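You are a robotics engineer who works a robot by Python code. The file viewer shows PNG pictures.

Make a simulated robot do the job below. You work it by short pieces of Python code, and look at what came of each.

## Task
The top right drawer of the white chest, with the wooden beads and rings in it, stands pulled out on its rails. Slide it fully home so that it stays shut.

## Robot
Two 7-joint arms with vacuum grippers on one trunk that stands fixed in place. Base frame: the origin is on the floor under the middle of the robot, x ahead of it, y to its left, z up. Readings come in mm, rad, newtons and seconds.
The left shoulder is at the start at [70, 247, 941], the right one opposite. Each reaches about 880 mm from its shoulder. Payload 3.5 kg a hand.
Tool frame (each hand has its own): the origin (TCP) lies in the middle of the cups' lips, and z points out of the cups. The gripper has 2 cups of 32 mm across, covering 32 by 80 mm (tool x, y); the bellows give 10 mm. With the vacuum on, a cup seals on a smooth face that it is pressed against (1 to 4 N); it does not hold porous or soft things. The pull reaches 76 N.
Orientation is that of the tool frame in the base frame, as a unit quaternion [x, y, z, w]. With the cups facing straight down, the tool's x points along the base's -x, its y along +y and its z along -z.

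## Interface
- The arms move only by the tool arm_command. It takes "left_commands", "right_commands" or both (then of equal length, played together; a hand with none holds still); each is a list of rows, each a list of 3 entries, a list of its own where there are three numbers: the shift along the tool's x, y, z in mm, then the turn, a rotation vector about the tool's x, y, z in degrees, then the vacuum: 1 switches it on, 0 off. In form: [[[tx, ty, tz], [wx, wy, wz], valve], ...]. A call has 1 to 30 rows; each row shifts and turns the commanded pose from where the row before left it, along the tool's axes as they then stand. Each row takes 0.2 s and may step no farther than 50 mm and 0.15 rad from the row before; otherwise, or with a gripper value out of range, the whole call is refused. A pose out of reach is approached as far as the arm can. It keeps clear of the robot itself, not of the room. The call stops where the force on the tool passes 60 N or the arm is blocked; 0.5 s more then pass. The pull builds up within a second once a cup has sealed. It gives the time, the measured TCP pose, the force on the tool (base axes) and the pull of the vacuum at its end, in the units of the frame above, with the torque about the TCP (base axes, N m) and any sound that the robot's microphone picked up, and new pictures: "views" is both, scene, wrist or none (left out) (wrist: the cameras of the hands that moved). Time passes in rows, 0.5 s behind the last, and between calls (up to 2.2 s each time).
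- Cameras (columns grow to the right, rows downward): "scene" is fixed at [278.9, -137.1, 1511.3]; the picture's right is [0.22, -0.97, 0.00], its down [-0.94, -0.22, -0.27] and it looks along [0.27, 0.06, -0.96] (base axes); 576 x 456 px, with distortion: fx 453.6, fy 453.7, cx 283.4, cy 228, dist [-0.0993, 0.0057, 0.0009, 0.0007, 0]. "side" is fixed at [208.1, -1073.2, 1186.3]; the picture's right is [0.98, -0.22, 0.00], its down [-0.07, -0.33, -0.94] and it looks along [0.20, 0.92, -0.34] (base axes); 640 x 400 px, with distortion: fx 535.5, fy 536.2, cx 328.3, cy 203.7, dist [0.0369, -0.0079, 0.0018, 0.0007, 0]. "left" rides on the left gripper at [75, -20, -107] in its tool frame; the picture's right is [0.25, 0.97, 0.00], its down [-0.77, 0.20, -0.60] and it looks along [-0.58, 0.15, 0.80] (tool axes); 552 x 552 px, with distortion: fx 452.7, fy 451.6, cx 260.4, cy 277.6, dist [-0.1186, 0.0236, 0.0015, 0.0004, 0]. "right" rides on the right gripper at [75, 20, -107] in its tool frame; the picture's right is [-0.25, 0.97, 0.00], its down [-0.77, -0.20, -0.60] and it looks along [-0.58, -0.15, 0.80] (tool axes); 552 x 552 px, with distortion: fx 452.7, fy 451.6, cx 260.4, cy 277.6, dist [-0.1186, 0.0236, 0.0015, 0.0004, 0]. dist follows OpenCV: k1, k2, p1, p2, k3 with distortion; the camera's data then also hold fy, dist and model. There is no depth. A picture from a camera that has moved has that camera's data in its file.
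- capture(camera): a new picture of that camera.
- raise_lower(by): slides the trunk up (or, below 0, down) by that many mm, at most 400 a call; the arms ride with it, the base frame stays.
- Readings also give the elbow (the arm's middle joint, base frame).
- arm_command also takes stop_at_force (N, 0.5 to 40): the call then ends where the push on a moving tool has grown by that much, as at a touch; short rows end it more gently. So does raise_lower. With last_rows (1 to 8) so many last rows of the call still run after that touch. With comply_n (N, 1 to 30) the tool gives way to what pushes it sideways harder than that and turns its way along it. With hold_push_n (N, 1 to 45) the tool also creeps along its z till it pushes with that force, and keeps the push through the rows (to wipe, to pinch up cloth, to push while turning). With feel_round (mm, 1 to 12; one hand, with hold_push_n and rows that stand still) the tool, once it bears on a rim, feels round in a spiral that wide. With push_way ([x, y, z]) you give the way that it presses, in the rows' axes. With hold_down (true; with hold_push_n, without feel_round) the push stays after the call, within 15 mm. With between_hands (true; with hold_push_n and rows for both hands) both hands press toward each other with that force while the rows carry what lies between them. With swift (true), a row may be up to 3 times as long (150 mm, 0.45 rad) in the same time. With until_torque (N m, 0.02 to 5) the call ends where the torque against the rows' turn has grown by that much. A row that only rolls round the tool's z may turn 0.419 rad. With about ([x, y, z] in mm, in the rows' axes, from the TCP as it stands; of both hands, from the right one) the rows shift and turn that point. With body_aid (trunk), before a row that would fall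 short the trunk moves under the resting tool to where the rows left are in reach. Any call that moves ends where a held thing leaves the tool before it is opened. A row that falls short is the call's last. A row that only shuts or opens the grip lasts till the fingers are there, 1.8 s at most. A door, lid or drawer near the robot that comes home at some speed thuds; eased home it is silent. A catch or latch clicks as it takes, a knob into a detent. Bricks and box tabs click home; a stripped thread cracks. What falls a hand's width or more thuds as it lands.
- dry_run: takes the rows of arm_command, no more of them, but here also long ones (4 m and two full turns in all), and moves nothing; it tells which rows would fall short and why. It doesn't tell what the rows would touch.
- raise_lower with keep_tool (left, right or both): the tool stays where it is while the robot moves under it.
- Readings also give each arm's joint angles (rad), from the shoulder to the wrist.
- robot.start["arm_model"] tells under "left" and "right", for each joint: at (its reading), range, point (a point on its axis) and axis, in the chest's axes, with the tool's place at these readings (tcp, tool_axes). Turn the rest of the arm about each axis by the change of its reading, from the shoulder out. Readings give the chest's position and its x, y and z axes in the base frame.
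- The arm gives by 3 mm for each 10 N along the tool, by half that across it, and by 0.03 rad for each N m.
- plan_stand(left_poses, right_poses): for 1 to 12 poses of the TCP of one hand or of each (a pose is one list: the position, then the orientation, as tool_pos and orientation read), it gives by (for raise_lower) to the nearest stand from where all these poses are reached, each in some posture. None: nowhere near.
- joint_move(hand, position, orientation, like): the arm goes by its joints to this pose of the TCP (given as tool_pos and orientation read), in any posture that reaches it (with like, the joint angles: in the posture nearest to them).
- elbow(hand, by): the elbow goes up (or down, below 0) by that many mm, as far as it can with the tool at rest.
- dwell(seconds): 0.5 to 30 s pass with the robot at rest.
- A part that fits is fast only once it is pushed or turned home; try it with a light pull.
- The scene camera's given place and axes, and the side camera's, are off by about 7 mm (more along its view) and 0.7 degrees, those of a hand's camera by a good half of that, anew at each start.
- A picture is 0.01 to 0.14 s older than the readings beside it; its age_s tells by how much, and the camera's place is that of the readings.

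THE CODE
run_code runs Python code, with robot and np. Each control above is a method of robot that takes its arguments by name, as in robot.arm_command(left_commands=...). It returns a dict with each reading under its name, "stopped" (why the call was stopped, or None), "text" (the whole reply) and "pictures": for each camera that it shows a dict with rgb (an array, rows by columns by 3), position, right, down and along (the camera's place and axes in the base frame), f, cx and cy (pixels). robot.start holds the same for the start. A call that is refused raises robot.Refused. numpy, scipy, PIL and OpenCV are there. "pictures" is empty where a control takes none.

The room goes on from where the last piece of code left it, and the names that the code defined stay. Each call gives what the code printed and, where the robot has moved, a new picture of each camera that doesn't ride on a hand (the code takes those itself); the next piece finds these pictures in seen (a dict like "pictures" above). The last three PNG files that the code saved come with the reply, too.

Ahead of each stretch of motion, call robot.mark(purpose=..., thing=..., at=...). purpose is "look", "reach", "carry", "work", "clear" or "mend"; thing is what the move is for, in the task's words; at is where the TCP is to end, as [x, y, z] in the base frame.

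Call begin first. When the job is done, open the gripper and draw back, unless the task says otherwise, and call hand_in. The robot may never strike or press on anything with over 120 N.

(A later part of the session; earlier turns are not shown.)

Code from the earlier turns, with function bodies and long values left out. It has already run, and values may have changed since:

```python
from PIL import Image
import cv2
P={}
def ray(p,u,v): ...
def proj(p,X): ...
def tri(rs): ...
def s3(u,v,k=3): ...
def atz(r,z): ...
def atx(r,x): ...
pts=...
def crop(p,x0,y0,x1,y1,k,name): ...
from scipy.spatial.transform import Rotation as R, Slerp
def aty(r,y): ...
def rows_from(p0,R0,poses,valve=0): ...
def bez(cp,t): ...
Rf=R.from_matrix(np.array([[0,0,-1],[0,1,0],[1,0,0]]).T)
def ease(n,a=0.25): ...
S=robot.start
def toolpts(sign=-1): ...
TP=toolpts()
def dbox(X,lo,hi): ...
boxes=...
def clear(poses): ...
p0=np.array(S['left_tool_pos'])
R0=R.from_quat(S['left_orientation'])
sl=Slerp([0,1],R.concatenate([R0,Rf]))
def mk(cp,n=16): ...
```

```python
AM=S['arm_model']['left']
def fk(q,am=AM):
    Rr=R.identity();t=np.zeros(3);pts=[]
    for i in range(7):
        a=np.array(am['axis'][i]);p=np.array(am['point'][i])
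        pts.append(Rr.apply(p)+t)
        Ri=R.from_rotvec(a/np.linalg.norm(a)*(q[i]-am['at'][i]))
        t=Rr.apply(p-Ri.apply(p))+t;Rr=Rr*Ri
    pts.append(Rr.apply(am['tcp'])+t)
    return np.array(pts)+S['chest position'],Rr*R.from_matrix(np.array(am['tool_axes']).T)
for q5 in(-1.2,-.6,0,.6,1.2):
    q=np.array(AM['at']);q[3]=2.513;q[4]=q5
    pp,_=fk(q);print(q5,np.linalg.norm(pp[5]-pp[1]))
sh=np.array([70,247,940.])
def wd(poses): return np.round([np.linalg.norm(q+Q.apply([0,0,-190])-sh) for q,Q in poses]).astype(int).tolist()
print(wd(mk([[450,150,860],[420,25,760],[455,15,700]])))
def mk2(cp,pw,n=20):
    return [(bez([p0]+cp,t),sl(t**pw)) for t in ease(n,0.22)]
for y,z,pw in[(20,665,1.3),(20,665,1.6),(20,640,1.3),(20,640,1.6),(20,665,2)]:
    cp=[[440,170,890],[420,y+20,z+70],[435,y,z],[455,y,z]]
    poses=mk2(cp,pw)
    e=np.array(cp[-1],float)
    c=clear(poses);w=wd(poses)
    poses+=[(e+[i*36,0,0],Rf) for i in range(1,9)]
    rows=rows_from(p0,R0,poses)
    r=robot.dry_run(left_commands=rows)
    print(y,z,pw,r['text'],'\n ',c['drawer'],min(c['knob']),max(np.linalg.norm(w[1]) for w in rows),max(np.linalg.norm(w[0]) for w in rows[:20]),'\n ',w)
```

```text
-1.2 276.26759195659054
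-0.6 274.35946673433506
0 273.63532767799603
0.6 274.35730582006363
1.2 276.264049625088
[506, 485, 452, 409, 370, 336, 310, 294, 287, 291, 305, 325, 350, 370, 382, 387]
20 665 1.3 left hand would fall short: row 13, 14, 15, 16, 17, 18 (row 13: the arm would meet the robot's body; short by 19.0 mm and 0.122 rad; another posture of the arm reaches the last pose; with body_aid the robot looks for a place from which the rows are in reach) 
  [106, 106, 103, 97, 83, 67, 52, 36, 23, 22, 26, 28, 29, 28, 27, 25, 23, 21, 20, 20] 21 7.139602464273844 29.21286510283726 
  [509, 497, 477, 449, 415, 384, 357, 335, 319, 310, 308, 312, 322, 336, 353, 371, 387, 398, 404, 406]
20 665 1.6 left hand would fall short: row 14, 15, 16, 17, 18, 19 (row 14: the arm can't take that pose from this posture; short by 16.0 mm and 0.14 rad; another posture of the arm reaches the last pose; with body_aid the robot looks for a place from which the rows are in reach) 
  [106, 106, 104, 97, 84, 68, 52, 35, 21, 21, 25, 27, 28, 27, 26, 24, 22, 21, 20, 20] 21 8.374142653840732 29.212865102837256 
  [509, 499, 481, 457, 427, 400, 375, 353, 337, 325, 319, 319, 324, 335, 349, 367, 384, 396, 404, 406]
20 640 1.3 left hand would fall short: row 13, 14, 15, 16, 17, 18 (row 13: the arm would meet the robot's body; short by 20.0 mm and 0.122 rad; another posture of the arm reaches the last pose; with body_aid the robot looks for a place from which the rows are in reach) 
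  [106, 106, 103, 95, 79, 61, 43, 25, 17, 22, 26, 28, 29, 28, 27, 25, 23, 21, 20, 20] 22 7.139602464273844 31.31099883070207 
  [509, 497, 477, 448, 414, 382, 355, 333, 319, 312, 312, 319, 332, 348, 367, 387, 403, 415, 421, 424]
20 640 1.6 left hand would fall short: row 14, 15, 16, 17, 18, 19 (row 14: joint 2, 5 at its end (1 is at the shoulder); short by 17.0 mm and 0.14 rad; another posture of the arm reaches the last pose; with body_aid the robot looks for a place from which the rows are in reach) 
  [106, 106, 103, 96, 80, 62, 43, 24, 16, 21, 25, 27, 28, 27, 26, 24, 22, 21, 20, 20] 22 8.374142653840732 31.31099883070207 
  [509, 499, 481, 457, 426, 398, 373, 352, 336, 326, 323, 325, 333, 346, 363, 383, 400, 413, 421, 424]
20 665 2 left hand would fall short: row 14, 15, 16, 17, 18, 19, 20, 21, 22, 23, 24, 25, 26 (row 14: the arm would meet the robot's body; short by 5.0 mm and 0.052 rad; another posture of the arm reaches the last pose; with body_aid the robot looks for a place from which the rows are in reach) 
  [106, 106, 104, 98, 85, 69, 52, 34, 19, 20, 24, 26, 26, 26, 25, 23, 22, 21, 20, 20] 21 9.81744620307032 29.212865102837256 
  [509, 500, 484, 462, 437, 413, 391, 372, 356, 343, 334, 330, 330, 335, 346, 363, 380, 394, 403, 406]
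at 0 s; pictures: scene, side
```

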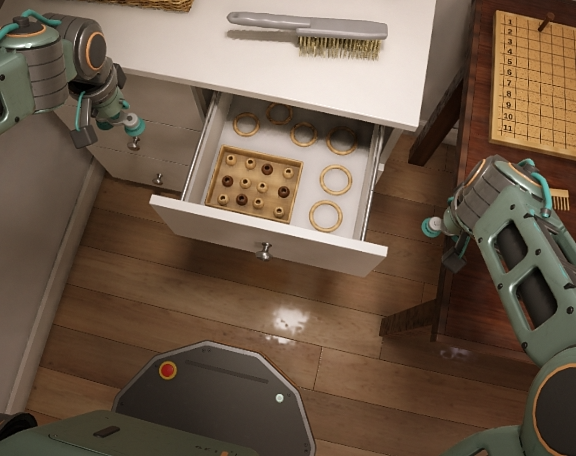

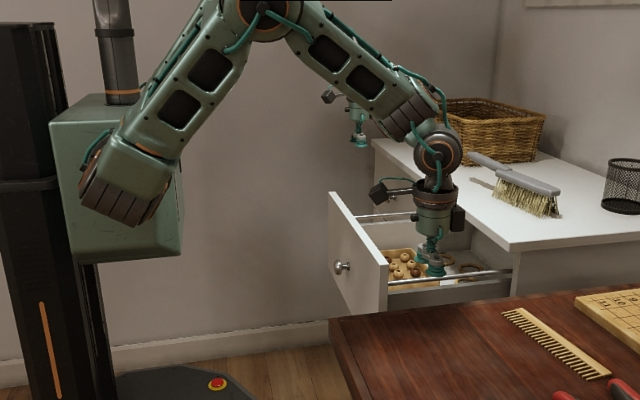

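```python
from scipy.optimize import least_squares
def rot(a,t):
    K=np.array([[0,-a[2],a[1]],[a[2],0,-a[0]],[-a[1],a[0],0]]);return np.eye(3)+np.sin(t)*K+(1-np.cos(t))*K@K
def mkfk(am):
    A=np.array(am['axis']);A/=np.linalg.norm(A,axis=1)[:,None];PP=np.array(am['point']);at=np.array(am['at']);T=np.array(am['tool_axes']).T;tcp=np.array(am['tcp']);c=np.array(S['chest position'])
    def f(q):
        Rr=np.eye(3);t=np.zeros(3);pts=[]
        for i in range(7):
            pts.append(Rr@PP[i]+t);Ri=rot(A[i],q[i]-at[i]);t=Rr@(PP[i]-Ri@PP[i])+t;Rr=Rr@Ri
        pts.append(Rr@tcp+t)
        return np.array(pts)+c,Rr@T
    return f
FK={h:mkfk(S['arm_model'][h]) for h in('left','right')}
def ik(h,p,Q,qr,w=1.0,q0=None):
    rg=np.array(S['arm_model'][h]['range']);M=Q.as_matrix()
    def res(q):
        pp,Rr=FK[h](q)
        return np.r_[pp[-1]-p,300*R.from_matrix(M.T@Rr).as_rotvec(),w*(q-qr)]
    s=least_squares(res,np.clip(qr if q0 is None else q0,rg[:,0]+1e-3,rg[:,1]-1e-3),bounds=(rg[:,0],rg[:,1]))
    return s.x,np.linalg.norm(s.fun[:6])
for h,y in(('left',20),('left',60),('right',-135)):
  for x in(455,735):
    for q2 in(-0.2,0,0.2,0.5,0.8):
        qr=np.array([1.5,q2,0.3,2.0,0,1.5,0]);w=np.array([.1,20,.1,.1,.1,.1,.1])
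        q,e=ik(h,np.array([x,y,700]),Rf,qr,w)
        print(h,x,y,q,round(e,1),FK[h](q)[0][3].round())
```

```text
left 455 20 [ 1.627  0.026  0.733  2.15  -0.036  2.007 -0.764] 34.6 [428. 235. 937.]
left 455 20 [ 1.616  0.038  0.75   2.15  -0.006  2.007 -0.756] 34.6 [428. 239. 934.]
left 455 20 [ 1.606  0.05   0.768  2.151  0.023  2.007 -0.749] 34.6 [428. 242. 930.]
left 455 20 [ 1.59   0.066  0.793  2.152  0.066  2.007 -0.738] 34.7 [428. 248. 926.]
left 455 20 [ 1.575  0.082  0.818  2.152  0.106  2.007 -0.727] 34.8 [428. 253. 921.]
left 735 20 [ 1.7   -0.2    0.575  1.284  0.705  1.199  0.109] 0.0 [417. 159. 959.]
left 735 20 [ 1.625 -0.     0.736  1.347  0.138  1.304 -0.602] 0.0 [428. 225. 937.]
left 735 20 [ 1.145  0.168  1.298  1.233 -0.925  0.989 -2.108] 0.0 [392. 276. 785.]
left 735 20 [ 1.14   0.169  1.306  1.235 -0.926  0.984 -2.116] 0.5 [391. 277. 784.]
left 735 20 [ 1.14   0.171  1.308  1.238 -0.925  0.983 -2.117] 1.0 [391. 277. 784.]
left 455 60 [ 1.7    0.054  0.616  2.228 -0.062  2.007 -0.672] 34.5 [428. 248. 961.]
left 455 60 [ 1.686  0.075  0.643  2.228 -0.018  2.007 -0.663] 34.4 [428. 254. 957.]
left 455 60 [ 1.671  0.095  0.67   2.228  0.025  2.007 -0.654] 34.4 [428. 261. 952.]
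left 455 60 [ 1.648  0.123  0.708  2.229  0.086  2.007 -0.641] 34.5 [428. 270. 944.]
left 455 60 [ 1.626  0.149  0.746  2.23   0.144  2.007 -0.63 ] 34.7 [427. 278. 937.]
left 735 60 [ 1.747 -0.2    0.455  1.357  0.743  1.188  0.278] 0.0 [417. 162. 974.]
left 735 60 [ 1.702 -0.     0.616  1.414  0.282  1.296 -0.34 ] 0.0 [427. 228. 962.]
left 735 60 [ 1.466  0.2    0.836  1.371 -0.662  1.223 -1.466] 0.0 [420. 294. 883.]
left 735 60 [ 1.113  0.271  1.357  1.317 -0.938  0.929 -2.165] 0.3 [383. 313. 779.]
left 735 60 [ 1.113  0.273  1.359  1.319 -0.936  0.928 -2.165] 0.8 [383. 313. 779.]
right 455 -135 [ 1.833  0.022  0.34   2.336 -0.135  2.007 -0.452] 31.7 [ 423. -245. 1005.]
right 455 -135 [ 1.811  0.078  0.396  2.336 -0.045  2.007 -0.442] 31.6 [ 424. -263.  998.]
right 455 -135 [ 1.787  0.131  0.452  2.336  0.043  2.007 -0.431] 31.6 [ 424. -280.  990.]
right 455 -135 [ 1.748  0.205  0.535  2.337  0.169  2.007 -0.417] 31.8 [ 422. -305.  976.]
right 455 -135 [ 1.705  0.272  0.617  2.338  0.286  2.007 -0.404] 32.1 [ 419. -326.  962.]
right 735 -135 [ 1.803 -0.2    0.233  1.466  0.713  1.193  0.491] 0.0 [ 416. -169.  991.]
right 735 -135 [ 1.798  0.     0.382  1.509  0.303  1.285 -0.081] 0.0 [ 424. -236.  993.]
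right 735 -135 [ 1.695  0.2    0.502  1.502 -0.398  1.274 -0.908] 0.0 [ 424. -303.  957.]
right 735 -135 [ 1.085  0.453  1.415  1.434 -0.897  0.841 -2.158] 0.1 [ 364. -376.  780.]
right 735 -135 [ 1.084  0.455  1.418  1.436 -0.895  0.84  -2.159] 0.5 [ 363. -377.  780.]
at 0 s; pictures: none, as the robot has not moved
```

```python
def Rt(deg): return R.from_euler('y',deg,degrees=True)*Rf
print(Rt(30).apply([0,0,1]))
for h,y,z in(('left',20,700),('left',60,700),('right',-135,700)):
  for tilt in(0,20,35):
    for q3 in(0.3,0.7,1.1,1.5,1.9,2.3):
      out=[]
      for q5,q6,q7 in((-1,1,-2),(1,1,0.5),(0,1.9,-.5)):
        qr=np.array([2.1-0.8*q3,0.2,q3,2.1,q5,q6,q7]);w=np.array([.01,.01,30,.01,.01,.01,.01])
        q,e=ik(h,np.array([460,y,z]),Rt(tilt),qr,w)
        if e<0.5 and abs(q[2]-q3)<.05 and not any(np.abs(q-o).max()<.05 for o in out):
            out.append(q);print(h,y,tilt,q,FK[h](q)[0][3].round())
```

```text
[ 0.866  0.    -0.5  ]
left 20 20 [ 1.663  0.026  0.7    2.234 -0.73   1.966 -1.348] [428. 236. 950.]
left 20 20 [ 1.389  0.261  1.1    2.245 -0.094  1.94  -1.204] [414. 311. 863.]
left 20 20 [ 1.082  0.337  1.5    2.241  0.454  1.95  -1.077] [376. 335. 775.]
left 20 20 [ 0.763  0.28   1.9    2.225  0.985  1.99  -0.965] [320. 317. 693.]
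left 20 35 [ 1.661  0.009  0.7    2.221 -1.411  1.999 -1.971] [428. 230. 949.]
left 20 35 [ 1.374  0.267  1.1    2.249 -0.796  1.927 -1.865] [412. 314. 858.]
left 20 35 [ 1.067  0.364  1.5    2.26  -0.256  1.9   -1.747] [371. 344. 772.]
left 20 35 [ 0.76   0.326  1.9    2.26   0.271  1.9   -1.626] [317. 333. 695.]
left 20 35 [ 0.471  0.141  2.3    2.247  0.86   1.932 -1.498] [250. 273. 632.]
left 60 20 [ 1.866 -0.231  0.3    2.306 -1.202  1.958 -1.288] [ 409.  156. 1013.]
left 60 20 [ 1.672  0.166  0.7    2.322 -0.519  1.914 -1.193] [426. 285. 953.]
left 60 20 [ 1.398  0.384  1.1    2.325  0.035  1.905 -1.104] [404. 354. 868.]
left 60 20 [ 1.09   0.458  1.5    2.322  0.503  1.914 -1.028] [365. 376. 784.]
left 60 20 [ 0.774  0.409  1.9    2.313  0.957  1.938 -0.962] [315. 361. 705.]
left 60 20 [ 0.471  0.223  2.3    2.297  1.462  1.985 -0.907] [249. 303. 635.]
left 60 35 [ 1.648  0.173  0.7    2.324 -1.248  1.901 -1.888] [426. 288. 944.]
left 60 35 [ 1.369  0.406  1.1    2.336 -0.71   1.866 -1.821] [399. 362. 858.]
left 60 35 [ 1.063  0.492  1.5    2.341 -0.254  1.853 -1.753] [357. 388. 778.]
left 60 35 [ 0.756  0.457  1.9    2.342  0.189  1.852 -1.684] [306. 377. 705.]
left 60 35 [ 0.468  0.289  2.3    2.337  0.692  1.865 -1.608] [246. 326. 638.]
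right -135 20 [ 1.907  0.064  0.3    2.439 -0.635  1.808 -0.896] [ 417. -261. 1030.]
right -135 20 [ 1.706  0.427  0.7    2.439 -0.085  1.806 -0.883] [ 403. -377.  962.]
right -135 20 [ 1.428  0.619  1.1    2.439  0.326  1.806 -0.874] [ 372. -432.  883.]
right -135 20 [ 1.121  0.686  1.5    2.439  0.663  1.808 -0.866] [ 335. -450.  810.]
right -135 20 [ 0.81   0.653  1.9    2.438  0.99   1.81  -0.86 ] [ 295. -441.  740.]
right -135 20 [ 0.517  0.507  2.3    2.437  1.366  1.815 -0.854] [ 248. -400.  669.]
right -135 35 [ 1.83   0.163  0.314  2.459 -1.466  1.708 -1.791] [ 420. -296. 1003.]
right -135 35 [ 1.633  0.499  0.7    2.458 -0.973  1.71  -1.797] [ 394. -401.  937.]
right -135 35 [ 1.355  0.683  1.1    2.457 -0.595  1.711 -1.8  ] [ 355. -451.  863.]
right -135 35 [ 1.048  0.748  1.5    2.457 -0.287  1.712 -1.803] [ 314. -467.  797.]
right -135 35 [ 0.737  0.718  1.9    2.457  0.011  1.712 -1.806] [ 271. -460.  734.]
right -135 35 [ 0.445  0.581  2.3    2.457  0.356  1.712 -1.809] [ 223. -424.  668.]
at 0 s; pictures: none, as the robot has not moved
```

```python
q0=np.array(S['left_joint angles']);f=FK['left']
Y,Z=20,700
qg,e=ik('left',np.array([452,Y,Z]),Rt(20),np.array([1.39,.26,1.1,2.245,0,1.94,-1.2]),np.array([.01,.01,.01,.01,5,.01,.01]));print(qg,e)
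ts=np.linspace(0,1,25)
def qpath(x,ts): 
    c=[q0,q0+(qg-q0)/3+x[:7],q0+2*(qg-q0)/3+x[7:],qg]
    return np.array([bez(c,t) for t in ts])
def cost(x):
    Q=qpath(x,ts);r=[];pos=[]
    for t,q in zip(ts,Q):
        pp,M=f(q);pos.append(pp[-1])
        d=dbox(pp[-1]+TP@M.T,*boxes['drawer'])
        need=min(35,15+(1-t)*120)
        r+=[max(0,need-d)*1.0,max(0,q[3]-2.44)*300]
        if pp[-1][2]<790: r+=[max(0,pp[-1][0]-455)*min(1,(790-pp[-1][2])/30)]
        else: r+=[0]
    pos=np.array(pos)
    return np.r_[r,np.diff(pos,axis=0).ravel()*0.3,x*8]
x0=np.zeros(14);x0[3]=.4;x0[10]=.4
s=least_squares(cost,x0);print(s.x,s.cost)
tt=ease(18,0.2);Q=qpath(s.x,tt)
app=[(f(q)[0][-1],R.from_matrix(f(q)[1])) for q in Q];app[-1]=(np.array([452.,Y,Z]),Rt(20))
c=clear(app)
for q,(p,r_),d,k in zip(Q,app,c['drawer'],c['knob']): print(q,p.round(),r_.apply([0,0,1]).round(2),d,k)
def tiltx(x): return float(np.interp(x,[475,575],[20,0]))
push=[(np.array([x,Y,Z]),Rt(tiltx(x))) for x in np.linspace(475,745,12)]
rows=rows_from(p0,R0,app+push)
print([round(np.linalg.norm(w[1]),1) for w in rows],[round(np.linalg.norm(w[0])) for w in rows])
print(robot.dry_run(left_commands=rows)['text'])
```

```text
[ 1.339  0.272  1.156  2.261 -0.     1.965 -1.172] 5.086426687409804e-08
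[ 0.624  0.872  0.164  0.447 -0.211 -0.595  0.312  0.087  0.344 -0.217
  0.633 -0.267 -0.438  0.432] 410.3115279359999
[ 2.621  0.044  0.222  1.681  0.196 -0.945  0.001] [557. 190. 879.] [-0.   -0.03 -1.  ] 105 282
[ 2.634  0.121  0.261  1.735  0.173 -0.909 -0.007] [545. 182. 877.] [-0.   -0.13 -0.99] 104 275
[ 2.642  0.235  0.321  1.824  0.135 -0.841 -0.022] [526. 166. 872.] [-0.   -0.26 -0.96] 96 261
[ 2.631  0.365  0.395  1.94   0.087 -0.729 -0.049] [501. 139. 865.] [-0.   -0.42 -0.91] 76 242
[ 2.593  0.466  0.461  2.05   0.042 -0.595 -0.083] [477. 111. 856.] [ 0.01 -0.56 -0.83] 59 224
[ 2.533  0.537  0.518  2.149  0.003 -0.443 -0.125] [455.  85. 844.] [ 0.03 -0.66 -0.75] 45 200
[ 2.452  0.581  0.569  2.235 -0.03  -0.273 -0.176] [438.  62. 830.] [ 0.06 -0.73 -0.68] 36 172
[ 2.355  0.601  0.616  2.308 -0.057 -0.086 -0.236] [424.  42. 813.] [ 0.12 -0.78 -0.62] 33 144
[ 2.244  0.601  0.662  2.367 -0.077  0.117 -0.306] [415.  25. 794.] [ 0.19 -0.8  -0.57] 37 119
[ 2.123  0.583  0.709  2.41  -0.091  0.335 -0.386] [409.  12. 773.] [ 0.27 -0.79 -0.54] 40 97
[ 1.996  0.551  0.759  2.437 -0.097  0.566 -0.478] [408.   3. 751.] [ 0.38 -0.76 -0.53] 36 80
[ 1.864  0.507  0.814  2.446 -0.096  0.811 -0.582] [410.  -3. 730.] [ 0.49 -0.7  -0.52] 41 64
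[ 1.732  0.456  0.876  2.435 -0.087  1.068 -0.699] [416.  -6. 712.] [ 0.61 -0.61 -0.5 ] 38 50
[ 1.602  0.399  0.948  2.405 -0.07   1.335 -0.83 ] [425.  -5. 699.] [ 0.74 -0.48 -0.48] 32 38
[ 1.482  0.343  1.03   2.356 -0.045  1.605 -0.97 ] [437.   1. 694.] [ 0.85 -0.3  -0.43] 25 21
[ 1.401  0.303  1.097  2.308 -0.022  1.804 -1.079] [445.  10. 696.] [ 0.91 -0.15 -0.38] 20 15
[ 1.354  0.28   1.141  2.274 -0.006  1.924 -1.148] [450.  17. 699.] [ 0.93 -0.04 -0.35] 18 20
[ 1.339  0.272  1.156  2.261 -0.     1.965 -1.172] [452.  20. 700.] [ 0.94  0.   -0.34] 18 23
[np.float64(2.0), np.float64(5.6), np.float64(8.6), np.float64(10.7), np.float64(9.4), np.float64(7.8), np.float64(6.4), np.float64(5.4), np.float64(5.0), np.float64(5.4), np.float64(6.4), np.float64(7.9), np.float64(9.6), np.float64(11.5), np.float64(13.2), np.float64(10.8), np.float64(7.1), np.float64(2.5), np.float64(0.0), np.float64(4.9), np.float64(4.9), np.float64(4.9), np.float64(4.9), np.float64(0.4), np.float64(0.0), np.float64(0.0), np.float64(0.0), np.float64(0.0), np.float64(0.0), np.float64(0.0)] [6, 14, 26, 38, 38, 36, 33, 30, 27, 25, 24, 22, 19, 16, 14, 12, 9, 3, 23, 25, 25, 25, 25, 25, 25, 25, 25, 25, 25, 25]
every row is in reach
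at 0 s; pictures: scene, side
```

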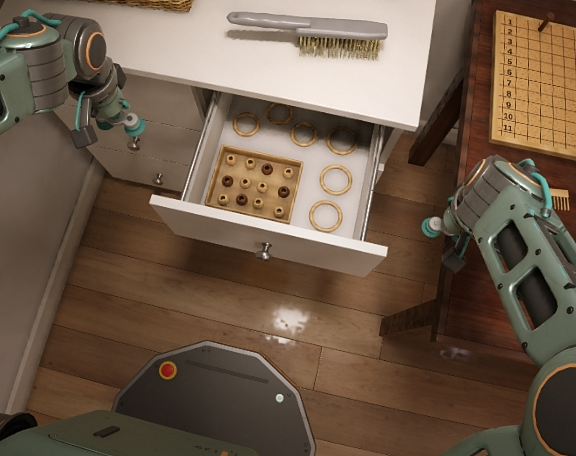

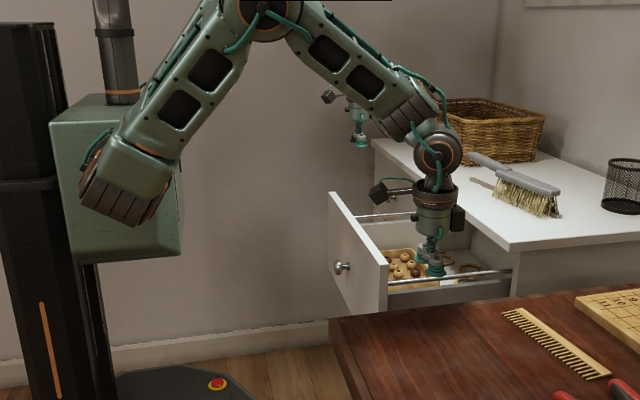

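```python
Y,Z=30,705
qg,e=ik('left',np.array([452,Y,Z]),Rt(20),qg,np.array([.01,.01,.01,.01,5,.01,.01]));print(qg,e)
def plan(wr,n=20):
    def cost(x):
        Q=qpath(x,ts);r=[];pos=[];Ms=[]
        for t,q in zip(ts,Q):
            pp,M=f(q);pos.append(pp[-1]);Ms.append(M)
            W=pp[-1]+TP@M.T
            d=dbox(W,*boxes['drawer']);k=dbox(W,*boxes['knob'])
            r+=[max(0,min(38,15+(1-t)*120)-d)*2,max(0,q[3]-2.45)*800,max(0,32-k)*2]
        return np.r_[r,np.diff(pos,axis=0).ravel()*0.3,np.diff(Ms,axis=0).ravel()*wr,x*3]
    s_=least_squares(cost,s.x)
    td=np.linspace(0,1,200);Qd=qpath(s_.x,td);F=[f(q) for q in Qd]
    pos=np.array([a[0][-1] for a in F]);RR=R.from_matrix([a[1] for a in F])
    dl=np.linalg.norm(np.diff(pos,axis=0),axis=1);da=(RR[:-1].inv()*RR[1:]).magnitude()
    L=np.r_[0,np.cumsum(np.sqrt((dl/45)**2+(da/.15)**2+(np.abs(np.diff(Qd,axis=0)).max(1)/.25)**2))]
    Q=qpath(s_.x,np.interp(ease(n,.17),L/L[-1],td))
    app=[(f(q)[0][-1],R.from_matrix(f(q)[1])) for q in Q];app[-1]=(np.array([452.,Y,Z]),Rt(20))
    return app,Q,dl.sum(),np.degrees(da.sum())
push=[(np.array([x,Y,Z]),Rt(tiltx(x))) for x in np.linspace(475,745,10)]
PL={}
for wr in(60,120,250):
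    app,Q,l,a=plan(wr);PL[wr]=(app,Q)
    rows=rows_from(p0,R0,app+push);c=clear(app)
    print(wr,l,a,max(np.linalg.norm(w[1]) for w in rows),robot.dry_run(left_commands=rows)['text'])
    for q,(p,r_),d,k in list(zip(Q,app,c['drawer'],c['knob']))[1::2]: print('  ',q,p.round(),r_.apply([0,0,1]).round(2),d,k,f(q)[0][3].round())
```

```text
[ 1.353  0.302  1.154  2.291 -0.     1.962 -1.174] 2.115389392208217e-08
60 420.93600345969185 93.97456841577991 7.825703905766984 every row is in reach
   [ 2.665  0.03   0.259  1.749  0.208 -0.893  0.043] [543. 175. 882.] [ 0.03 -0.02 -1.  ] 107 270 [ 260.  249. 1244.]
   [ 2.748  0.083  0.424  2.004  0.255 -0.657  0.152] [487. 130. 865.] [ 0.11 -0.07 -0.99] 86 222 [ 233.  263. 1259.]
   [ 2.682  0.167  0.618  2.241  0.371 -0.304  0.224] [438.  95. 818.] [ 0.21 -0.14 -0.97] 47 166 [ 250.  288. 1247.]
   [2.463 0.258 0.788 2.385 0.514 0.09  0.213] [415.  69. 769.] [ 0.31 -0.26 -0.91] 41 120 [ 307.  316. 1200.]
   [2.154 0.339 0.927 2.446 0.637 0.498 0.116] [408.  45. 726.] [ 0.41 -0.4  -0.82] 37 83 [ 368.  342. 1115.]
   [ 1.808  0.401  1.037  2.446  0.698  0.921 -0.076] [410.  28. 688.] [ 0.55 -0.48 -0.69] 44 55 [ 403.  361. 1005.]
   [ 1.502  0.424  1.114  2.401  0.635  1.335 -0.373] [417.  23. 662.] [ 0.72 -0.42 -0.55] 39 44 [405. 368. 904.]
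   [ 1.338  0.394  1.151  2.343  0.414  1.679 -0.735] [431.  28. 663.] [ 0.87 -0.24 -0.43] 31 36 [399. 357. 849.]
   [ 1.33   0.33   1.156  2.302  0.118  1.9   -1.062] [447.  31. 691.] [ 0.93 -0.06 -0.36] 21 32 [404. 335. 845.]
   [ 1.353  0.302  1.154  2.291 -0.     1.962 -1.174] [452.  30. 705.] [ 0.94  0.   -0.34] 18 34 [408. 325. 852.]
120 514.3644103604333 78.88493092862663 7.743843079180925 left hand would fall short: row 13 (row 13: the arm can't take that pose from this posture; short by 4.0 mm and 0.035 rad; another posture of the arm reaches the last pose; with body_aid the robot looks for a place from which the rows are in reach)
   [ 2.674  0.03   0.241  1.772  0.195 -0.881  0.036] [538. 181. 879.] [ 0.03 -0.02 -1.  ] 104 270 [ 258.  250. 1246.]
   [ 2.748  0.092  0.377  2.071  0.246 -0.613  0.136] [473. 151. 845.] [ 0.09 -0.05 -0.99] 70 221 [ 233.  268. 1259.]
   [ 2.612  0.206  0.6    2.319  0.458 -0.226  0.234] [419. 131. 781.] [ 0.17 -0.08 -0.98] 40 165 [ 270.  302. 1232.]
   [2.262 0.343 0.864 2.439 0.775 0.216 0.273] [403. 113. 720.] [ 0.31 -0.15 -0.94] 37 128 [ 348.  344. 1144.]
   [1.821 0.464 1.107 2.447 1.064 0.66  0.218] [412.  99. 669.] [ 0.46 -0.25 -0.85] 37 107 [ 395.  381. 1009.]
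   [1.385 0.544 1.297 2.387 1.207 1.113 0.027] [419.  96. 619.] [ 0.62 -0.27 -0.73] 40 103 [384. 405. 873.]
   [ 1.125  0.531  1.363  2.309  1.019  1.536 -0.353] [425.  81. 601.] [ 0.8  -0.21 -0.57] 37 93 [359. 401. 795.]
   [ 1.152  0.439  1.295  2.28   0.583  1.792 -0.757] [440.  55. 639.] [ 0.9  -0.1  -0.42] 26 56 [374. 371. 796.]
   [ 1.291  0.339  1.194  2.285  0.154  1.927 -1.071] [450.  35. 688.] [ 0.94 -0.02 -0.35] 19 36 [400. 338. 834.]
   [ 1.353  0.302  1.154  2.291 -0.     1.962 -1.174] [452.  30. 705.] [ 0.94  0.   -0.34] 18 34 [408. 325. 852.]
250 596.1950401768945 73.55230208030359 7.476563674773523 left hand would fall short: row 14, 15, 16, 19, 20 (row 14: joint 2, 5 at its end (1 is at the shoulder); short by 23.0 mm and 0.122 rad; another posture of the arm reaches the last pose; with body_aid the robot looks for a place from which the rows are in reach)
   [ 2.673  0.045  0.23   1.785  0.203 -0.871  0.012] [536. 190. 875.] [ 0.02 -0.02 -1.  ] 100 273 [ 258.  255. 1245.]
   [ 2.737  0.147  0.34   2.11   0.278 -0.576  0.054] [467. 179. 833.] [ 0.08 -0.05 -1.  ] 60 232 [ 236.  288. 1255.]
   [ 2.577  0.292  0.55   2.365  0.516 -0.157  0.119] [415. 169. 763.] [ 0.17 -0.06 -0.98] 45 189 [ 278.  333. 1219.]
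   [2.19  0.439 0.818 2.457 0.851 0.309 0.164] [407. 158. 696.] [ 0.33 -0.1  -0.94] 37 164 [ 353.  377. 1116.]
   [1.721 0.549 1.073 2.424 1.142 0.759 0.138] [419. 147. 636.] [ 0.49 -0.15 -0.86] 37 151 [387. 409. 974.]
   [ 1.26   0.603  1.286  2.321  1.269  1.221 -0.023] [420. 141. 575.] [ 0.65 -0.14 -0.75] 42 158 [364. 424. 837.]
   [ 1.037  0.546  1.356  2.235  1.005  1.631 -0.406] [425. 108. 568.] [ 0.82 -0.08 -0.57] 39 131 [343. 406. 771.]
   [ 1.118  0.44   1.289  2.237  0.566  1.831 -0.774] [443.  66. 623.] [ 0.9  -0.02 -0.43] 24 70 [368. 371. 786.]
   [ 1.283  0.339  1.192  2.273  0.149  1.935 -1.073] [452.  38. 684.] [ 0.94  0.   -0.35] 18 39 [399. 338. 831.]
   [ 1.353  0.302  1.154  2.291 -0.     1.962 -1.174] [452.  30. 705.] [ 0.94  0.   -0.34] 18 34 [408. 325. 852.]
at 0 s; pictures: scene, side
```

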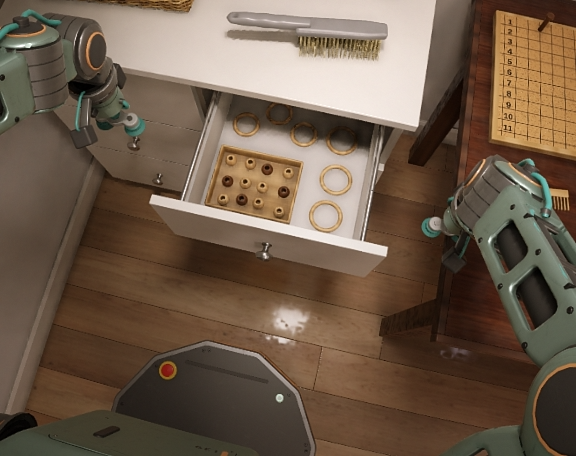

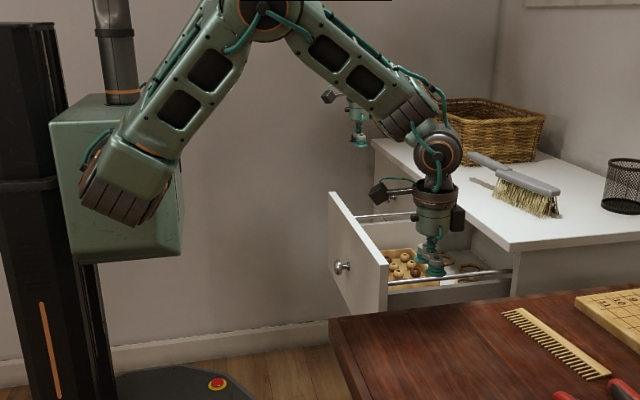

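```python
Y,Z=30,668
a60=PL[60][0]
zs=np.array([p[2] for p,_ in a60]);print(zs.round())
zs[10:]=[708,695,685,678,673,670,669,668,668,668]
app=[(np.array([p[0],max(p[1],Y) if i<12 else Y,z]),r_) for i,((p,r_),z) in enumerate(zip(a60,zs))]
def tiltx(x): return float(np.interp(x,[480,580],[20,0]))
push=[(np.array([x,Y,Z]),Rt(tiltx(x))) for x in np.linspace(475,745,10)]
rows=rows_from(p0,R0,app+push);c=clear(app)
print(max(np.linalg.norm(w[1]) for w in rows),robot.dry_run(left_commands=rows)['text'])
q=q0.copy()
for i,(p,r_) in enumerate(app+push):
    q,e=ik('left',p,r_,q,1.0)
    print(q,round(e,1),p.round(),r_.apply([0,0,1]).round(2),f(q)[0][3].round(),*( (c['drawer'][i],c['knob'][i]) if i<20 else ()))
```

```text
[881. 882. 878. 865. 843. 818. 793. 769. 747. 726. 706. 688. 672. 662.
 658. 663. 676. 691. 701. 705.]
7.825703905766984 left hand would fall short: row 15, 16, 17, 18, 19 (row 15: the arm can't take that pose from this posture; short by 8.0 mm and 0.14 rad; another posture of the arm reaches the last pose; with body_aid the robot looks for a place from which the rows are in reach)
[ 2.629  0.02   0.22   1.684  0.203 -0.941  0.014] 0.0 [557. 188. 881.] [ 0.01 -0.01 -1.  ] [ 271.  247. 1237.] 106 281
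[ 2.666  0.027  0.254  1.749  0.2   -0.894  0.047] 0.0 [543. 175. 882.] [ 0.03 -0.02 -1.  ] [ 260.  248. 1244.] 107 270
[ 2.718  0.037  0.308  1.859  0.192 -0.804  0.103] 0.0 [519. 154. 878.] [ 0.06 -0.04 -1.  ] [ 244.  250. 1254.] 103 250
[ 2.766  0.043  0.374  2.005  0.178 -0.66   0.176] 0.0 [487. 130. 865.] [ 0.11 -0.07 -0.99] [ 228.  250. 1262.] 86 222
[ 2.782  0.039  0.425  2.136  0.161 -0.494  0.231] 0.0 [459. 110. 843.] [ 0.16 -0.1  -0.98] [ 222.  247. 1265.] 66 194
[ 2.767  0.027  0.461  2.244  0.142 -0.312  0.261] 0.0 [438.  95. 818.] [ 0.21 -0.14 -0.97] [ 226.  242. 1263.] 47 166
[ 2.724  0.013  0.483  2.327  0.121 -0.117  0.262] 0.0 [424.  82. 793.] [ 0.26 -0.2  -0.95] [ 240.  236. 1256.] 37 142
[ 2.655 -0.001  0.492  2.386  0.097  0.084  0.238] 0.0 [415.  69. 769.] [ 0.31 -0.26 -0.91] [ 261.  231. 1243.] 41 120
[ 2.566 -0.01   0.492  2.425  0.069  0.289  0.19 ] 0.0 [410.  57. 747.] [ 0.36 -0.33 -0.87] [ 287.  228. 1225.] 41 101
[ 2.457 -0.016  0.486  2.446  0.036  0.497  0.121] 0.0 [408.  45. 726.] [ 0.41 -0.4  -0.82] [ 317.  226. 1200.] 37 83
[ 2.341 -0.018  0.48   2.454 -0.     0.703  0.037] 0.0 [408.  35. 708.] [ 0.47 -0.45 -0.76] [ 345.  226. 1169.] 40 68
[ 2.229 -0.013  0.474  2.458 -0.038  0.906 -0.059] 0.0 [410.  30. 695.] [ 0.55 -0.48 -0.69] [ 369.  227. 1137.] 44 60
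[ 2.13  -0.025  0.468  2.457 -0.058  1.108 -0.129] 0.0 [413.  30. 685.] [ 0.63 -0.47 -0.62] [ 387.  223. 1106.] 42 55
[ 2.046 -0.401  0.617  2.44   1.171  1.262  1.23 ] 0.4 [417.  30. 678.] [ 0.72 -0.42 -0.55] [ 368.   90. 1065.] 39 50
[ 1.955 -0.401  0.657  2.369  1.466  1.179  1.395] 21.4 [423.  30. 673.] [ 0.81 -0.34 -0.48] [ 377.   89. 1038.] 36 44
[ 1.955 -0.401  0.676  2.298  1.466  1.078  1.325] 40.1 [431.  30. 670.] [ 0.87 -0.24 -0.43] [ 377.   89. 1038.] 31 38
[ 1.958 -0.401  0.694  2.232  1.466  0.974  1.262] 54.6 [440.  30. 669.] [ 0.91 -0.13 -0.38] [ 376.   88. 1040.] 26 32
[ 1.958 -0.401  0.703  2.183  1.466  0.903  1.222] 62.5 [447.  30. 668.] [ 0.93 -0.06 -0.36] [ 376.   88. 1040.] 21 31
[ 1.96  -0.401  0.709  2.158  1.466  0.863  1.203] 65.9 [451.  30. 668.] [ 0.94 -0.01 -0.34] [ 376.   88. 1040.] 18 31
[ 1.96  -0.401  0.711  2.151  1.466  0.85   1.198] 66.8 [452.  30. 668.] [ 0.94  0.   -0.34] [ 376.   88. 1040.] 18 31
[ 1.935 -0.401  0.683  2.094  1.466  0.873  1.176] 52.8 [475.  30. 668.] [ 0.94  0.   -0.34] [ 378.   89. 1032.]
[ 1.889 -0.401  0.619  1.985  1.466  0.948  1.147] 53.1 [505.  30. 668.] [ 0.97  0.   -0.26] [ 383.   90. 1017.]
[ 1.828 -0.401  0.553  1.852  1.466  1.032  1.116] 55.7 [535.  30. 668.] [ 0.99  0.   -0.16] [388.  92. 997.]
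[ 1.75  -0.401  0.493  1.693  1.466  1.115  1.08 ] 56.1 [565.  30. 668.] [ 1.    0.   -0.05] [393.  93. 971.]
[ 1.684 -0.401  0.459  1.556  1.466  1.166  1.047] 44.1 [595.  30. 668.] [1. 0. 0.] [394.  94. 949.]
[ 1.649 -0.401  0.447  1.47   1.466  1.177  1.024] 21.5 [625.  30. 668.] [1. 0. 0.] [395.  94. 938.]
[ 1.624 -0.401  0.433  1.395  1.446  1.181  0.989] 0.0 [655.  30. 668.] [1. 0. 0.] [395.  95. 929.]
[ 1.651 -0.401  0.374  1.332  1.203  1.138  0.796] 0.0 [685.  30. 668.] [1. 0. 0.] [395.  96. 937.]
[ 1.653 -0.401  0.311  1.248  1.002  1.082  0.641] 0.0 [715.  30. 668.] [1. 0. 0.] [396.  98. 938.]
[ 1.635 -0.401  0.247  1.14   0.839  1.013  0.516] 0.0 [745.  30. 668.] [1. 0. 0.] [397. 100. 931.]
at 0 s; pictures: scene, side
```

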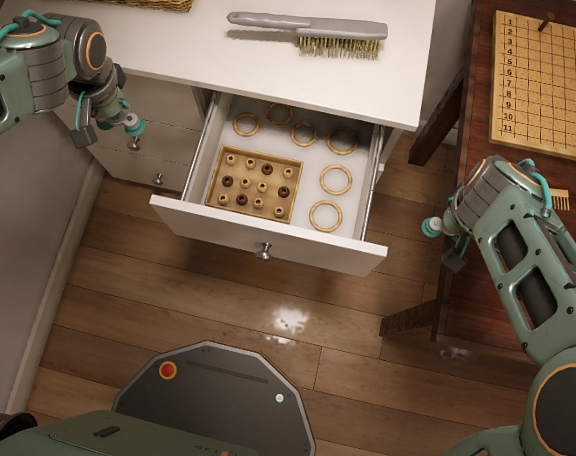

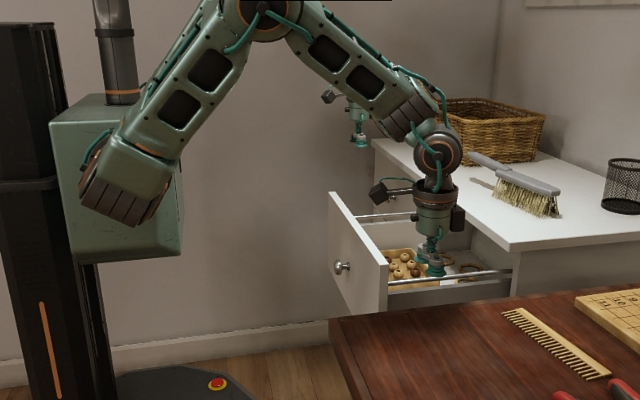

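```python
Y,Z=25,680
u=np.array([0,Y-247,Z-940.]);u/=np.linalg.norm(u);ex=np.array([1.,0,0])
def Rp(a):
    a=np.radians(a);z=np.cos(a)*ex+np.sin(a)*u;x=-np.sin(a)*ex+np.cos(a)*u
    return R.from_matrix(np.stack([x,np.cross(z,x),z],1))
for x,a in((455,10),(455,14),(455,18),(480,14),(520,7),(560,0),(740,0)):
    print(x,a,*ik('left',np.array([x,Y,Z]),Rp(a),np.array([1.6,0.05,.7,2.2,0,1.9 if x<700 else 1.3,0]),np.array([.01,.01,.01,.01,5,.01,.01])))
A0=16;XA=455
qg,e=ik('left',np.array([XA,Y,Z]),Rp(A0),np.array([1.6,0.05,.7,2.2,0,1.9,0]),np.array([.01,.01,.01,.01,5,.01,.01]))
def plan(wr,n=20):
    def cost(x):
        Q=qpath(x,ts);r=[];pos=[];Ms=[]
        for t,q in zip(ts,Q):
            pp,M=f(q);pos.append(pp[-1]);Ms.append(M)
            W=pp[-1]+TP@M.T
            d=dbox(W,*boxes['drawer']);k=dbox(W,*boxes['knob'])
            r+=[max(0,min(38,14+(1-t)*120)-d)*2,max(0,q[3]-2.45)*800,max(0,30-k)*2,max(0,Z-pp[-1][2])*2]
        return np.r_[r,np.diff(pos,axis=0).ravel()*0.3,np.diff(Ms,axis=0).ravel()*wr,x*np.tile([3,25,25,3,40,3,40],2)]
    s_=least_squares(cost,x0)
    td=np.linspace(0,1,200);Qd=qpath(s_.x,td);F=[f(q) for q in Qd]
    pos=np.array([a[0][-1] for a in F]);RR=R.from_matrix([a[1] for a in F])
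    dl=np.linalg.norm(np.diff(pos,axis=0),axis=1);da=(RR[:-1].inv()*RR[1:]).magnitude()
    L=np.r_[0,np.cumsum(np.sqrt((dl/45)**2+(da/.15)**2+(np.abs(np.diff(Qd,axis=0)).max(1)/.25)**2))]
    Q=qpath(s_.x,np.interp(ease(n,.17),L/L[-1],td))
    app=[(f(q)[0][-1],R.from_matrix(f(q)[1])) for q in Q];app[-1]=(np.array([XA,Y,Z],float),Rp(A0))
    return app,Q,dl.sum(),np.degrees(da.sum())
app,Q,l,a=plan(40);print(l,a)
def tiltx(x): return float(np.interp(x,[480,570],[A0,0]))
push=[(np.array([x,Y,Z]),Rp(tiltx(x))) for x in np.linspace(475,745,10)]
rows=rows_from(p0,R0,app+push);c=clear(app)
print(max(np.linalg.norm(w[1]) for w in rows),robot.dry_run(left_commands=rows)['text'])
q=q0.copy()
for i,(p,r_) in enumerate(app+push):
    q,e=ik('left',p,r_,q,1.0)
    print(q,round(e,1),p.round(),r_.apply([0,0,1]).round(2),f(q)[0][3].round(),*( (c['drawer'][i],c['knob'][i]) if i<20 else ()))
```

```text
455 10 [1.607 0.03  0.703 2.209 0.    1.988 0.003] 4.618776151964998e-08
455 14 [1.637 0.055 0.702 2.241 0.    1.91  0.004] 2.5908253289461162e-08
455 18 [1.669 0.082 0.699 2.269 0.    1.827 0.004] 7.30073823439398e-08
480 14 [1.663 0.077 0.7   2.191 0.    1.826 0.004] 5.7448081879815354e-08
520 7 [1.642 0.06  0.702 2.05  0.    1.835 0.003] 6.627461723383892e-08
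560 0 [1.612 0.035 0.704 1.893 0.    1.838 0.002] 1.3603468509855764e-07
740 0 [ 1.573  0.002  0.704  1.292 -0.     1.288  0.003] 5.472229050119055e-07
384.8098170509558 103.89013190853005
8.201917550405987 every row is in reach
[ 2.629  0.02   0.216  1.682  0.201 -0.951  0.005] 0.0 [556. 189. 882.] [-0.   -0.01 -1.  ] [ 271.  247. 1237.] 107 282
[ 2.667  0.031  0.24   1.742  0.191 -0.931  0.01 ] 0.0 [539. 180. 884.] [-0.   -0.02 -1.  ] [ 260.  250. 1244.] 109 274
[ 2.719  0.048  0.279  1.844  0.172 -0.88   0.02 ] 0.0 [512. 165. 882.] [ 0.   -0.05 -1.  ] [ 244.  255. 1254.] 107 259
[ 2.762  0.068  0.328  1.982  0.142 -0.771  0.033] 0.0 [479. 146. 868.] [ 0.02 -0.09 -1.  ] [ 230.  261. 1261.] 92 235
[ 2.767  0.083  0.368  2.105  0.11  -0.623  0.044] 0.0 [452. 127. 845.] [ 0.04 -0.14 -0.99] [ 227.  265. 1262.] 66 207
[ 2.741  0.091  0.398  2.204  0.078 -0.454  0.051] 0.0 [433. 109. 819.] [ 0.08 -0.2  -0.98] [ 235.  267. 1258.] 45 178
[ 2.693  0.094  0.421  2.284  0.046 -0.27   0.055] 0.0 [419.  91. 794.] [ 0.12 -0.26 -0.96] [ 250.  267. 1250.] 37 152
[ 2.628  0.092  0.438  2.345  0.015 -0.077  0.056] 0.0 [409.  74. 771.] [ 0.17 -0.33 -0.93] [ 270.  266. 1237.] 43 129
[ 2.552  0.086  0.45   2.392 -0.015  0.123  0.055] 0.0 [403.  59. 751.] [ 0.23 -0.4  -0.89] [ 292.  264. 1221.] 39 110
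[ 2.466  0.078  0.46   2.425 -0.046  0.327  0.053] 0.0 [401.  44. 735.] [ 0.3  -0.46 -0.84] [ 315.  260. 1202.] 37 93
[ 2.375  0.066  0.468  2.445 -0.075  0.531  0.049] 0.0 [402.  32. 721.] [ 0.37 -0.5  -0.78] [ 338.  256. 1178.] 41 79
[ 2.281  0.053  0.476  2.453 -0.104  0.734  0.044] 0.0 [405.  23. 710.] [ 0.46 -0.53 -0.71] [ 359.  251. 1152.] 43 67
[ 2.187  0.036  0.482  2.45  -0.13   0.933  0.042] 0.0 [411.  18. 701.] [ 0.55 -0.53 -0.65] [ 377.  245. 1125.] 44 57
[ 2.099  0.011  0.488  2.436 -0.149  1.127  0.051] 0.0 [419.  15. 693.] [ 0.65 -0.5  -0.57] [ 392.  236. 1097.] 41 47
[ 1.925  0.127  0.607  2.412 -0.061  1.313 -0.038] 0.1 [427.  15. 687.] [ 0.74 -0.46 -0.5 ] [ 413.  274. 1040.] 35 37
[ 1.858  0.079  0.605  2.377 -0.068  1.492  0.001] 0.0 [436.  17. 682.] [ 0.82 -0.39 -0.42] [ 420.  257. 1017.] 29 31
[ 1.78   0.055  0.617  2.331 -0.086  1.661 -0.007] 0.0 [444.  20. 680.] [ 0.89 -0.31 -0.33] [425. 248. 990.] 23 29
[ 1.728  0.037  0.629  2.291 -0.099  1.779 -0.015] 0.0 [450.  23. 679.] [ 0.93 -0.24 -0.27] [427. 241. 971.] 19 31
[ 1.698  0.026  0.637  2.264 -0.105  1.847 -0.021] 0.0 [454.  25. 680.] [ 0.96 -0.19 -0.22] [428. 237. 961.] 16 32
[ 1.689  0.023  0.64   2.255 -0.108  1.869 -0.022] 0.0 [455.  25. 680.] [ 0.96 -0.18 -0.21] [428. 236. 958.] 16 33
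[ 1.706  0.045  0.64   2.215 -0.109  1.802 -0.03 ] 0.0 [475.  25. 680.] [ 0.96 -0.18 -0.21] [428. 244. 964.]
[ 1.692  0.044  0.644  2.119 -0.111  1.795 -0.04 ] 0.0 [505.  25. 680.] [ 0.98 -0.13 -0.15] [428. 243. 959.]
[ 1.667  0.034  0.65   2.009 -0.11   1.804 -0.048] 0.0 [535.  25. 680.] [ 0.99 -0.07 -0.08] [428. 239. 950.]
[ 1.638  0.018  0.656  1.888 -0.109  1.809 -0.054] 0.0 [565.  25. 680.] [ 1.   -0.01 -0.01] [428. 234. 940.]
[ 1.633  0.027  0.662  1.799 -0.108  1.734 -0.062] 0.0 [595.  25. 680.] [1. 0. 0.] [428. 237. 938.]
[ 1.628  0.036  0.671  1.711 -0.105  1.644 -0.07 ] 0.0 [625.  25. 680.] [1. 0. 0.] [428. 240. 937.]
[ 1.618  0.04   0.682  1.616 -0.1    1.554 -0.077] 0.0 [655.  25. 680.] [1. 0. 0.] [428. 241. 933.]
[ 1.602  0.039  0.695  1.512 -0.093  1.463 -0.081] 0.0 [685.  25. 680.] [1. 0. 0.] [428. 240. 928.]
[ 1.58   0.031  0.707  1.397 -0.084  1.369 -0.083] 0.0 [715.  25. 680.] [1. 0. 0.] [428. 237. 920.]
[ 1.554  0.014  0.719  1.268 -0.075  1.271 -0.083] 0.0 [745.  25. 680.] [1. 0. 0.] [427. 231. 911.]
at 0 s; pictures: scene, side
```

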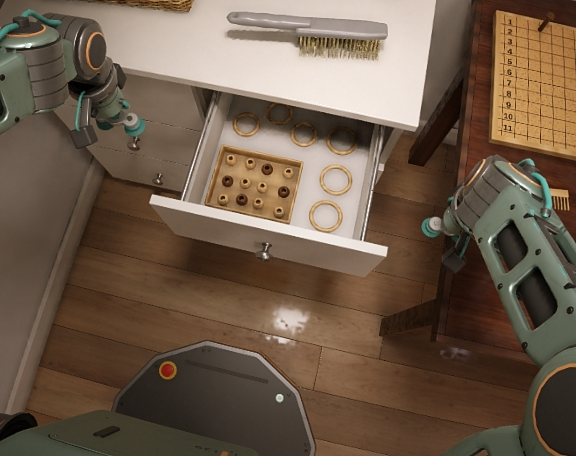

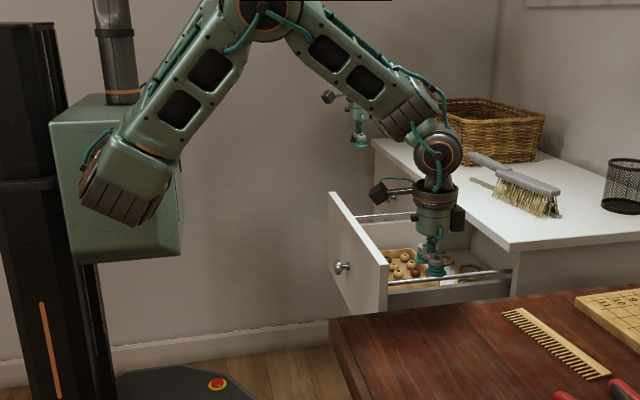

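```python
robot.mark(purpose='reach',thing='top right drawer of the white chest',at=[XA,Y,Z])
r=robot.arm_command(left_commands=rows_from(p0,R0,app),views='wrist')
print(r['text'])
Image.fromarray(r['pictures']['left']['rgb']).save('wl.png')
print(np.degrees((Rp(A0).inv()*R.from_quat(r['left_orientation'])).as_rotvec()))
```

```text
time: 4.5
left_tool_pos: [454.3, 25.4, 680.1]
left_orientation: [-0.208, 0.749, -0.275, 0.566]
left_wrist_force: [0.2, 0.3, 0.6]
left_wrist_torque: [0.0, -0.01, -0.02]
left_pull: 0.1
left_joint angles: [1.682, 0.028, 0.648, 2.258, -0.087, 1.876, -0.014]
left_elbow: [429.6, 237.3, 956.9]
right_tool_pos: [530.8, -348.9, 805.7]
right_orientation: [0.0, 1.0, -0.001, 0.001]
right_wrist_force: [0.5, 0.3, -0.3]
right_wrist_torque: [-0.04, -0.02, -0.01]
right_pull: 0.1
right_joint angles: [2.571, 0.326, 0.084, 1.801, 0.431, -0.717, -0.401]
right_elbow: [278.8, -356.4, 1210.0]
left joints allow a turn about the tool's z of: [2.793, -2.269]
trunk travel left (down, up): [-437.0, 403.0]
chest position: [0.0, -0.4, 939.9]
chest axes: [[1.0, 0.0, -0.0002], [0.0, 1.0, 0.0], [0.0002, 0.0, 1.0]]
[-0.059 -0.161  0.147]
at 4 s; pictures: scene, side, wl.png
```

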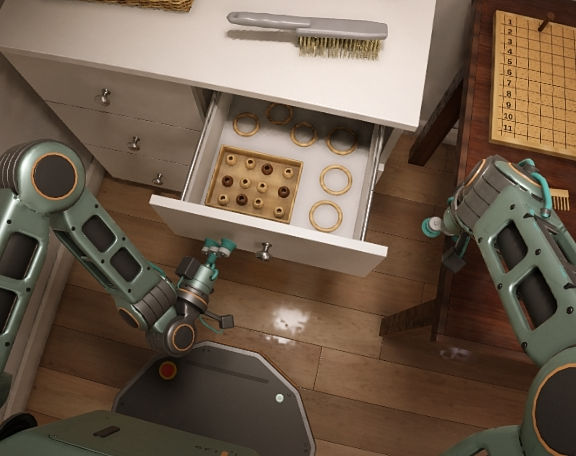

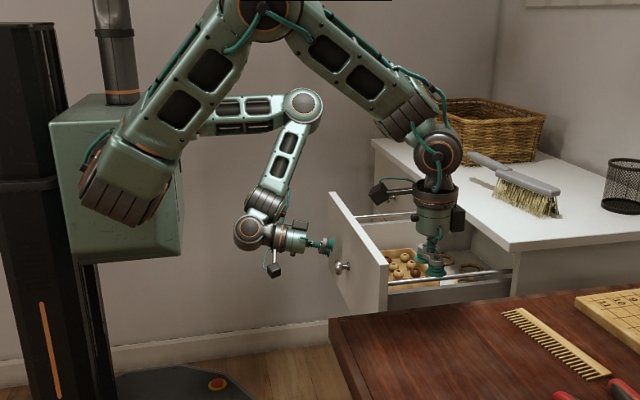

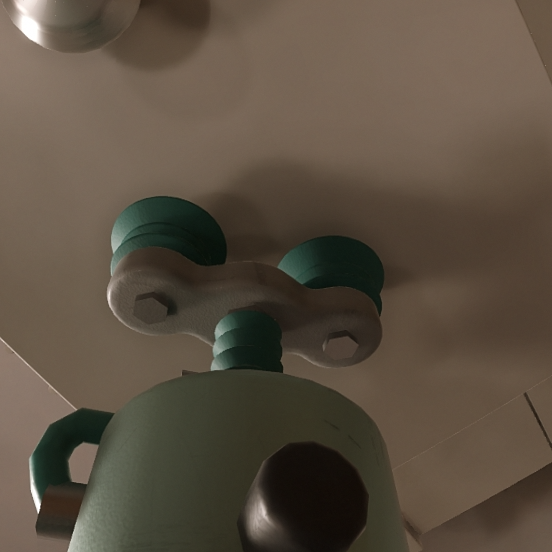

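```python
print('shut neighbour knob',*tri([ray(seen['scene'],103.5,99.5),ray(P['left'],*s3(597,432,1.5))]))
cur=(np.array([XA,Y,Z],float),Rp(A0))
xs=[459,468,472,476,480,495,510,525,540,555,570,600,630,660,690,712,716,719]+list(np.arange(721.5,747,2.2))
poses=[(np.array([x,Y,Z]),Rp(tiltx(x))) for x in xs]
rows=rows_from(*cur,poses);print(len(rows))
d=robot.dry_run(left_commands=rows)['text'];print(d)
if d.startswith('every'):
    robot.mark(purpose='work',thing='top right drawer of the white chest',at=[733,Y,Z])
    r=robot.arm_command(left_commands=rows,stop_at_force=22,views='wrist')
    print(r['stopped']);print(r['text'])
    Image.fromarray(r['pictures']['left']['rgb']).save('wl.png')
```

```text
shut neighbour knob [716.866 372.475 645.985] [np.float64(1.159643921085942), np.float64(1.1596439210859115)]
30
every row is in reach
stopped in row 30 (left hand): the force on the tool changed by as much as was asked; the commanded pose now lies on the row's line, as far along as the tool got
time: 18.5
left_tool_pos: [734.6, 24.8, 680.1]
left_orientation: [-0.24, 0.667, -0.246, 0.661]
left_wrist_force: [-5.6, 1.3, 0.6]
left_wrist_torque: [-0.01, 0.02, -0.02]
left_pull: 0.0
left_joint angles: [1.569, 0.021, 0.707, 1.323, -0.073, 1.3, -0.075]
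left_elbow: [427.8, 234.0, 916.0]
right_tool_pos: [530.5, -349.2, 806.1]
right_orientation: [0.001, 1.0, -0.001, 0.001]
right_wrist_force: [-0.6, -0.3, 0.9]
right_wrist_torque: [-0.01, 0.02, 0.04]
right_pull: 0.1
right_joint angles: [2.571, 0.326, 0.084, 1.801, 0.431, -0.717, -0.401]
right_elbow: [279.1, -361.1, 1207.3]
left joints allow a turn about the tool's z of: [4.189, -5.411]
trunk travel left (down, up): [-437.0, 403.0]
chest position: [-0.4, -0.3, 939.9]
chest axes: [[1.0, -0.0002, 0.0005], [0.0002, 1.0, -0.0001], [-0.0005, 0.0001, 1.0]]
heard: click
stopped in row 30 (left hand): the force on the tool changed by as much as was asked; the commanded pose now lies on the row's line, as far along as the tool got
at 18 s; pictures: scene, side, wl.png
```

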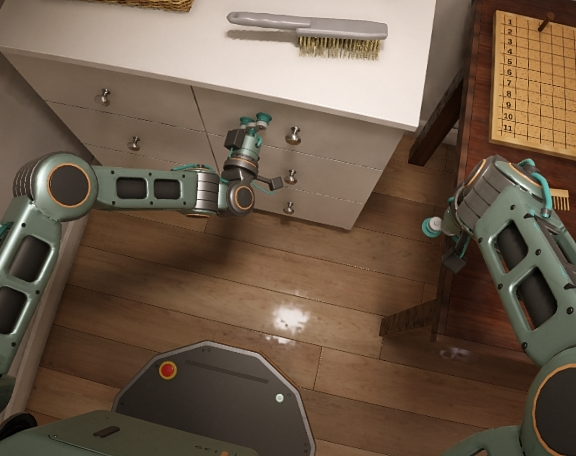

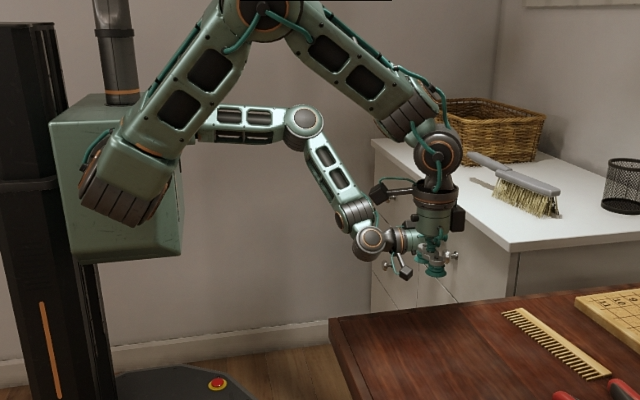

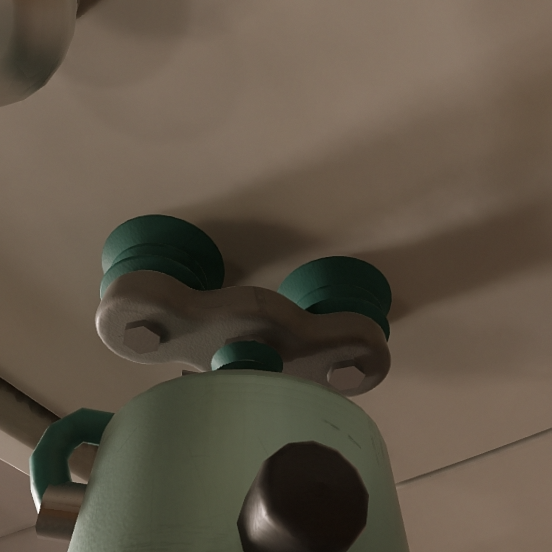

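```python
crop(seen['scene'],130,60,440,250,6,'a.png')
crop(seen['side'],400,200,560,320,9,'b.png')
pr=robot.capture(camera='right')['pictures']['right']
crop(pr,276,0,552,552,3,'c.png')
```

```text
at 18 s; pictures: a.png, b.png, c.png
```

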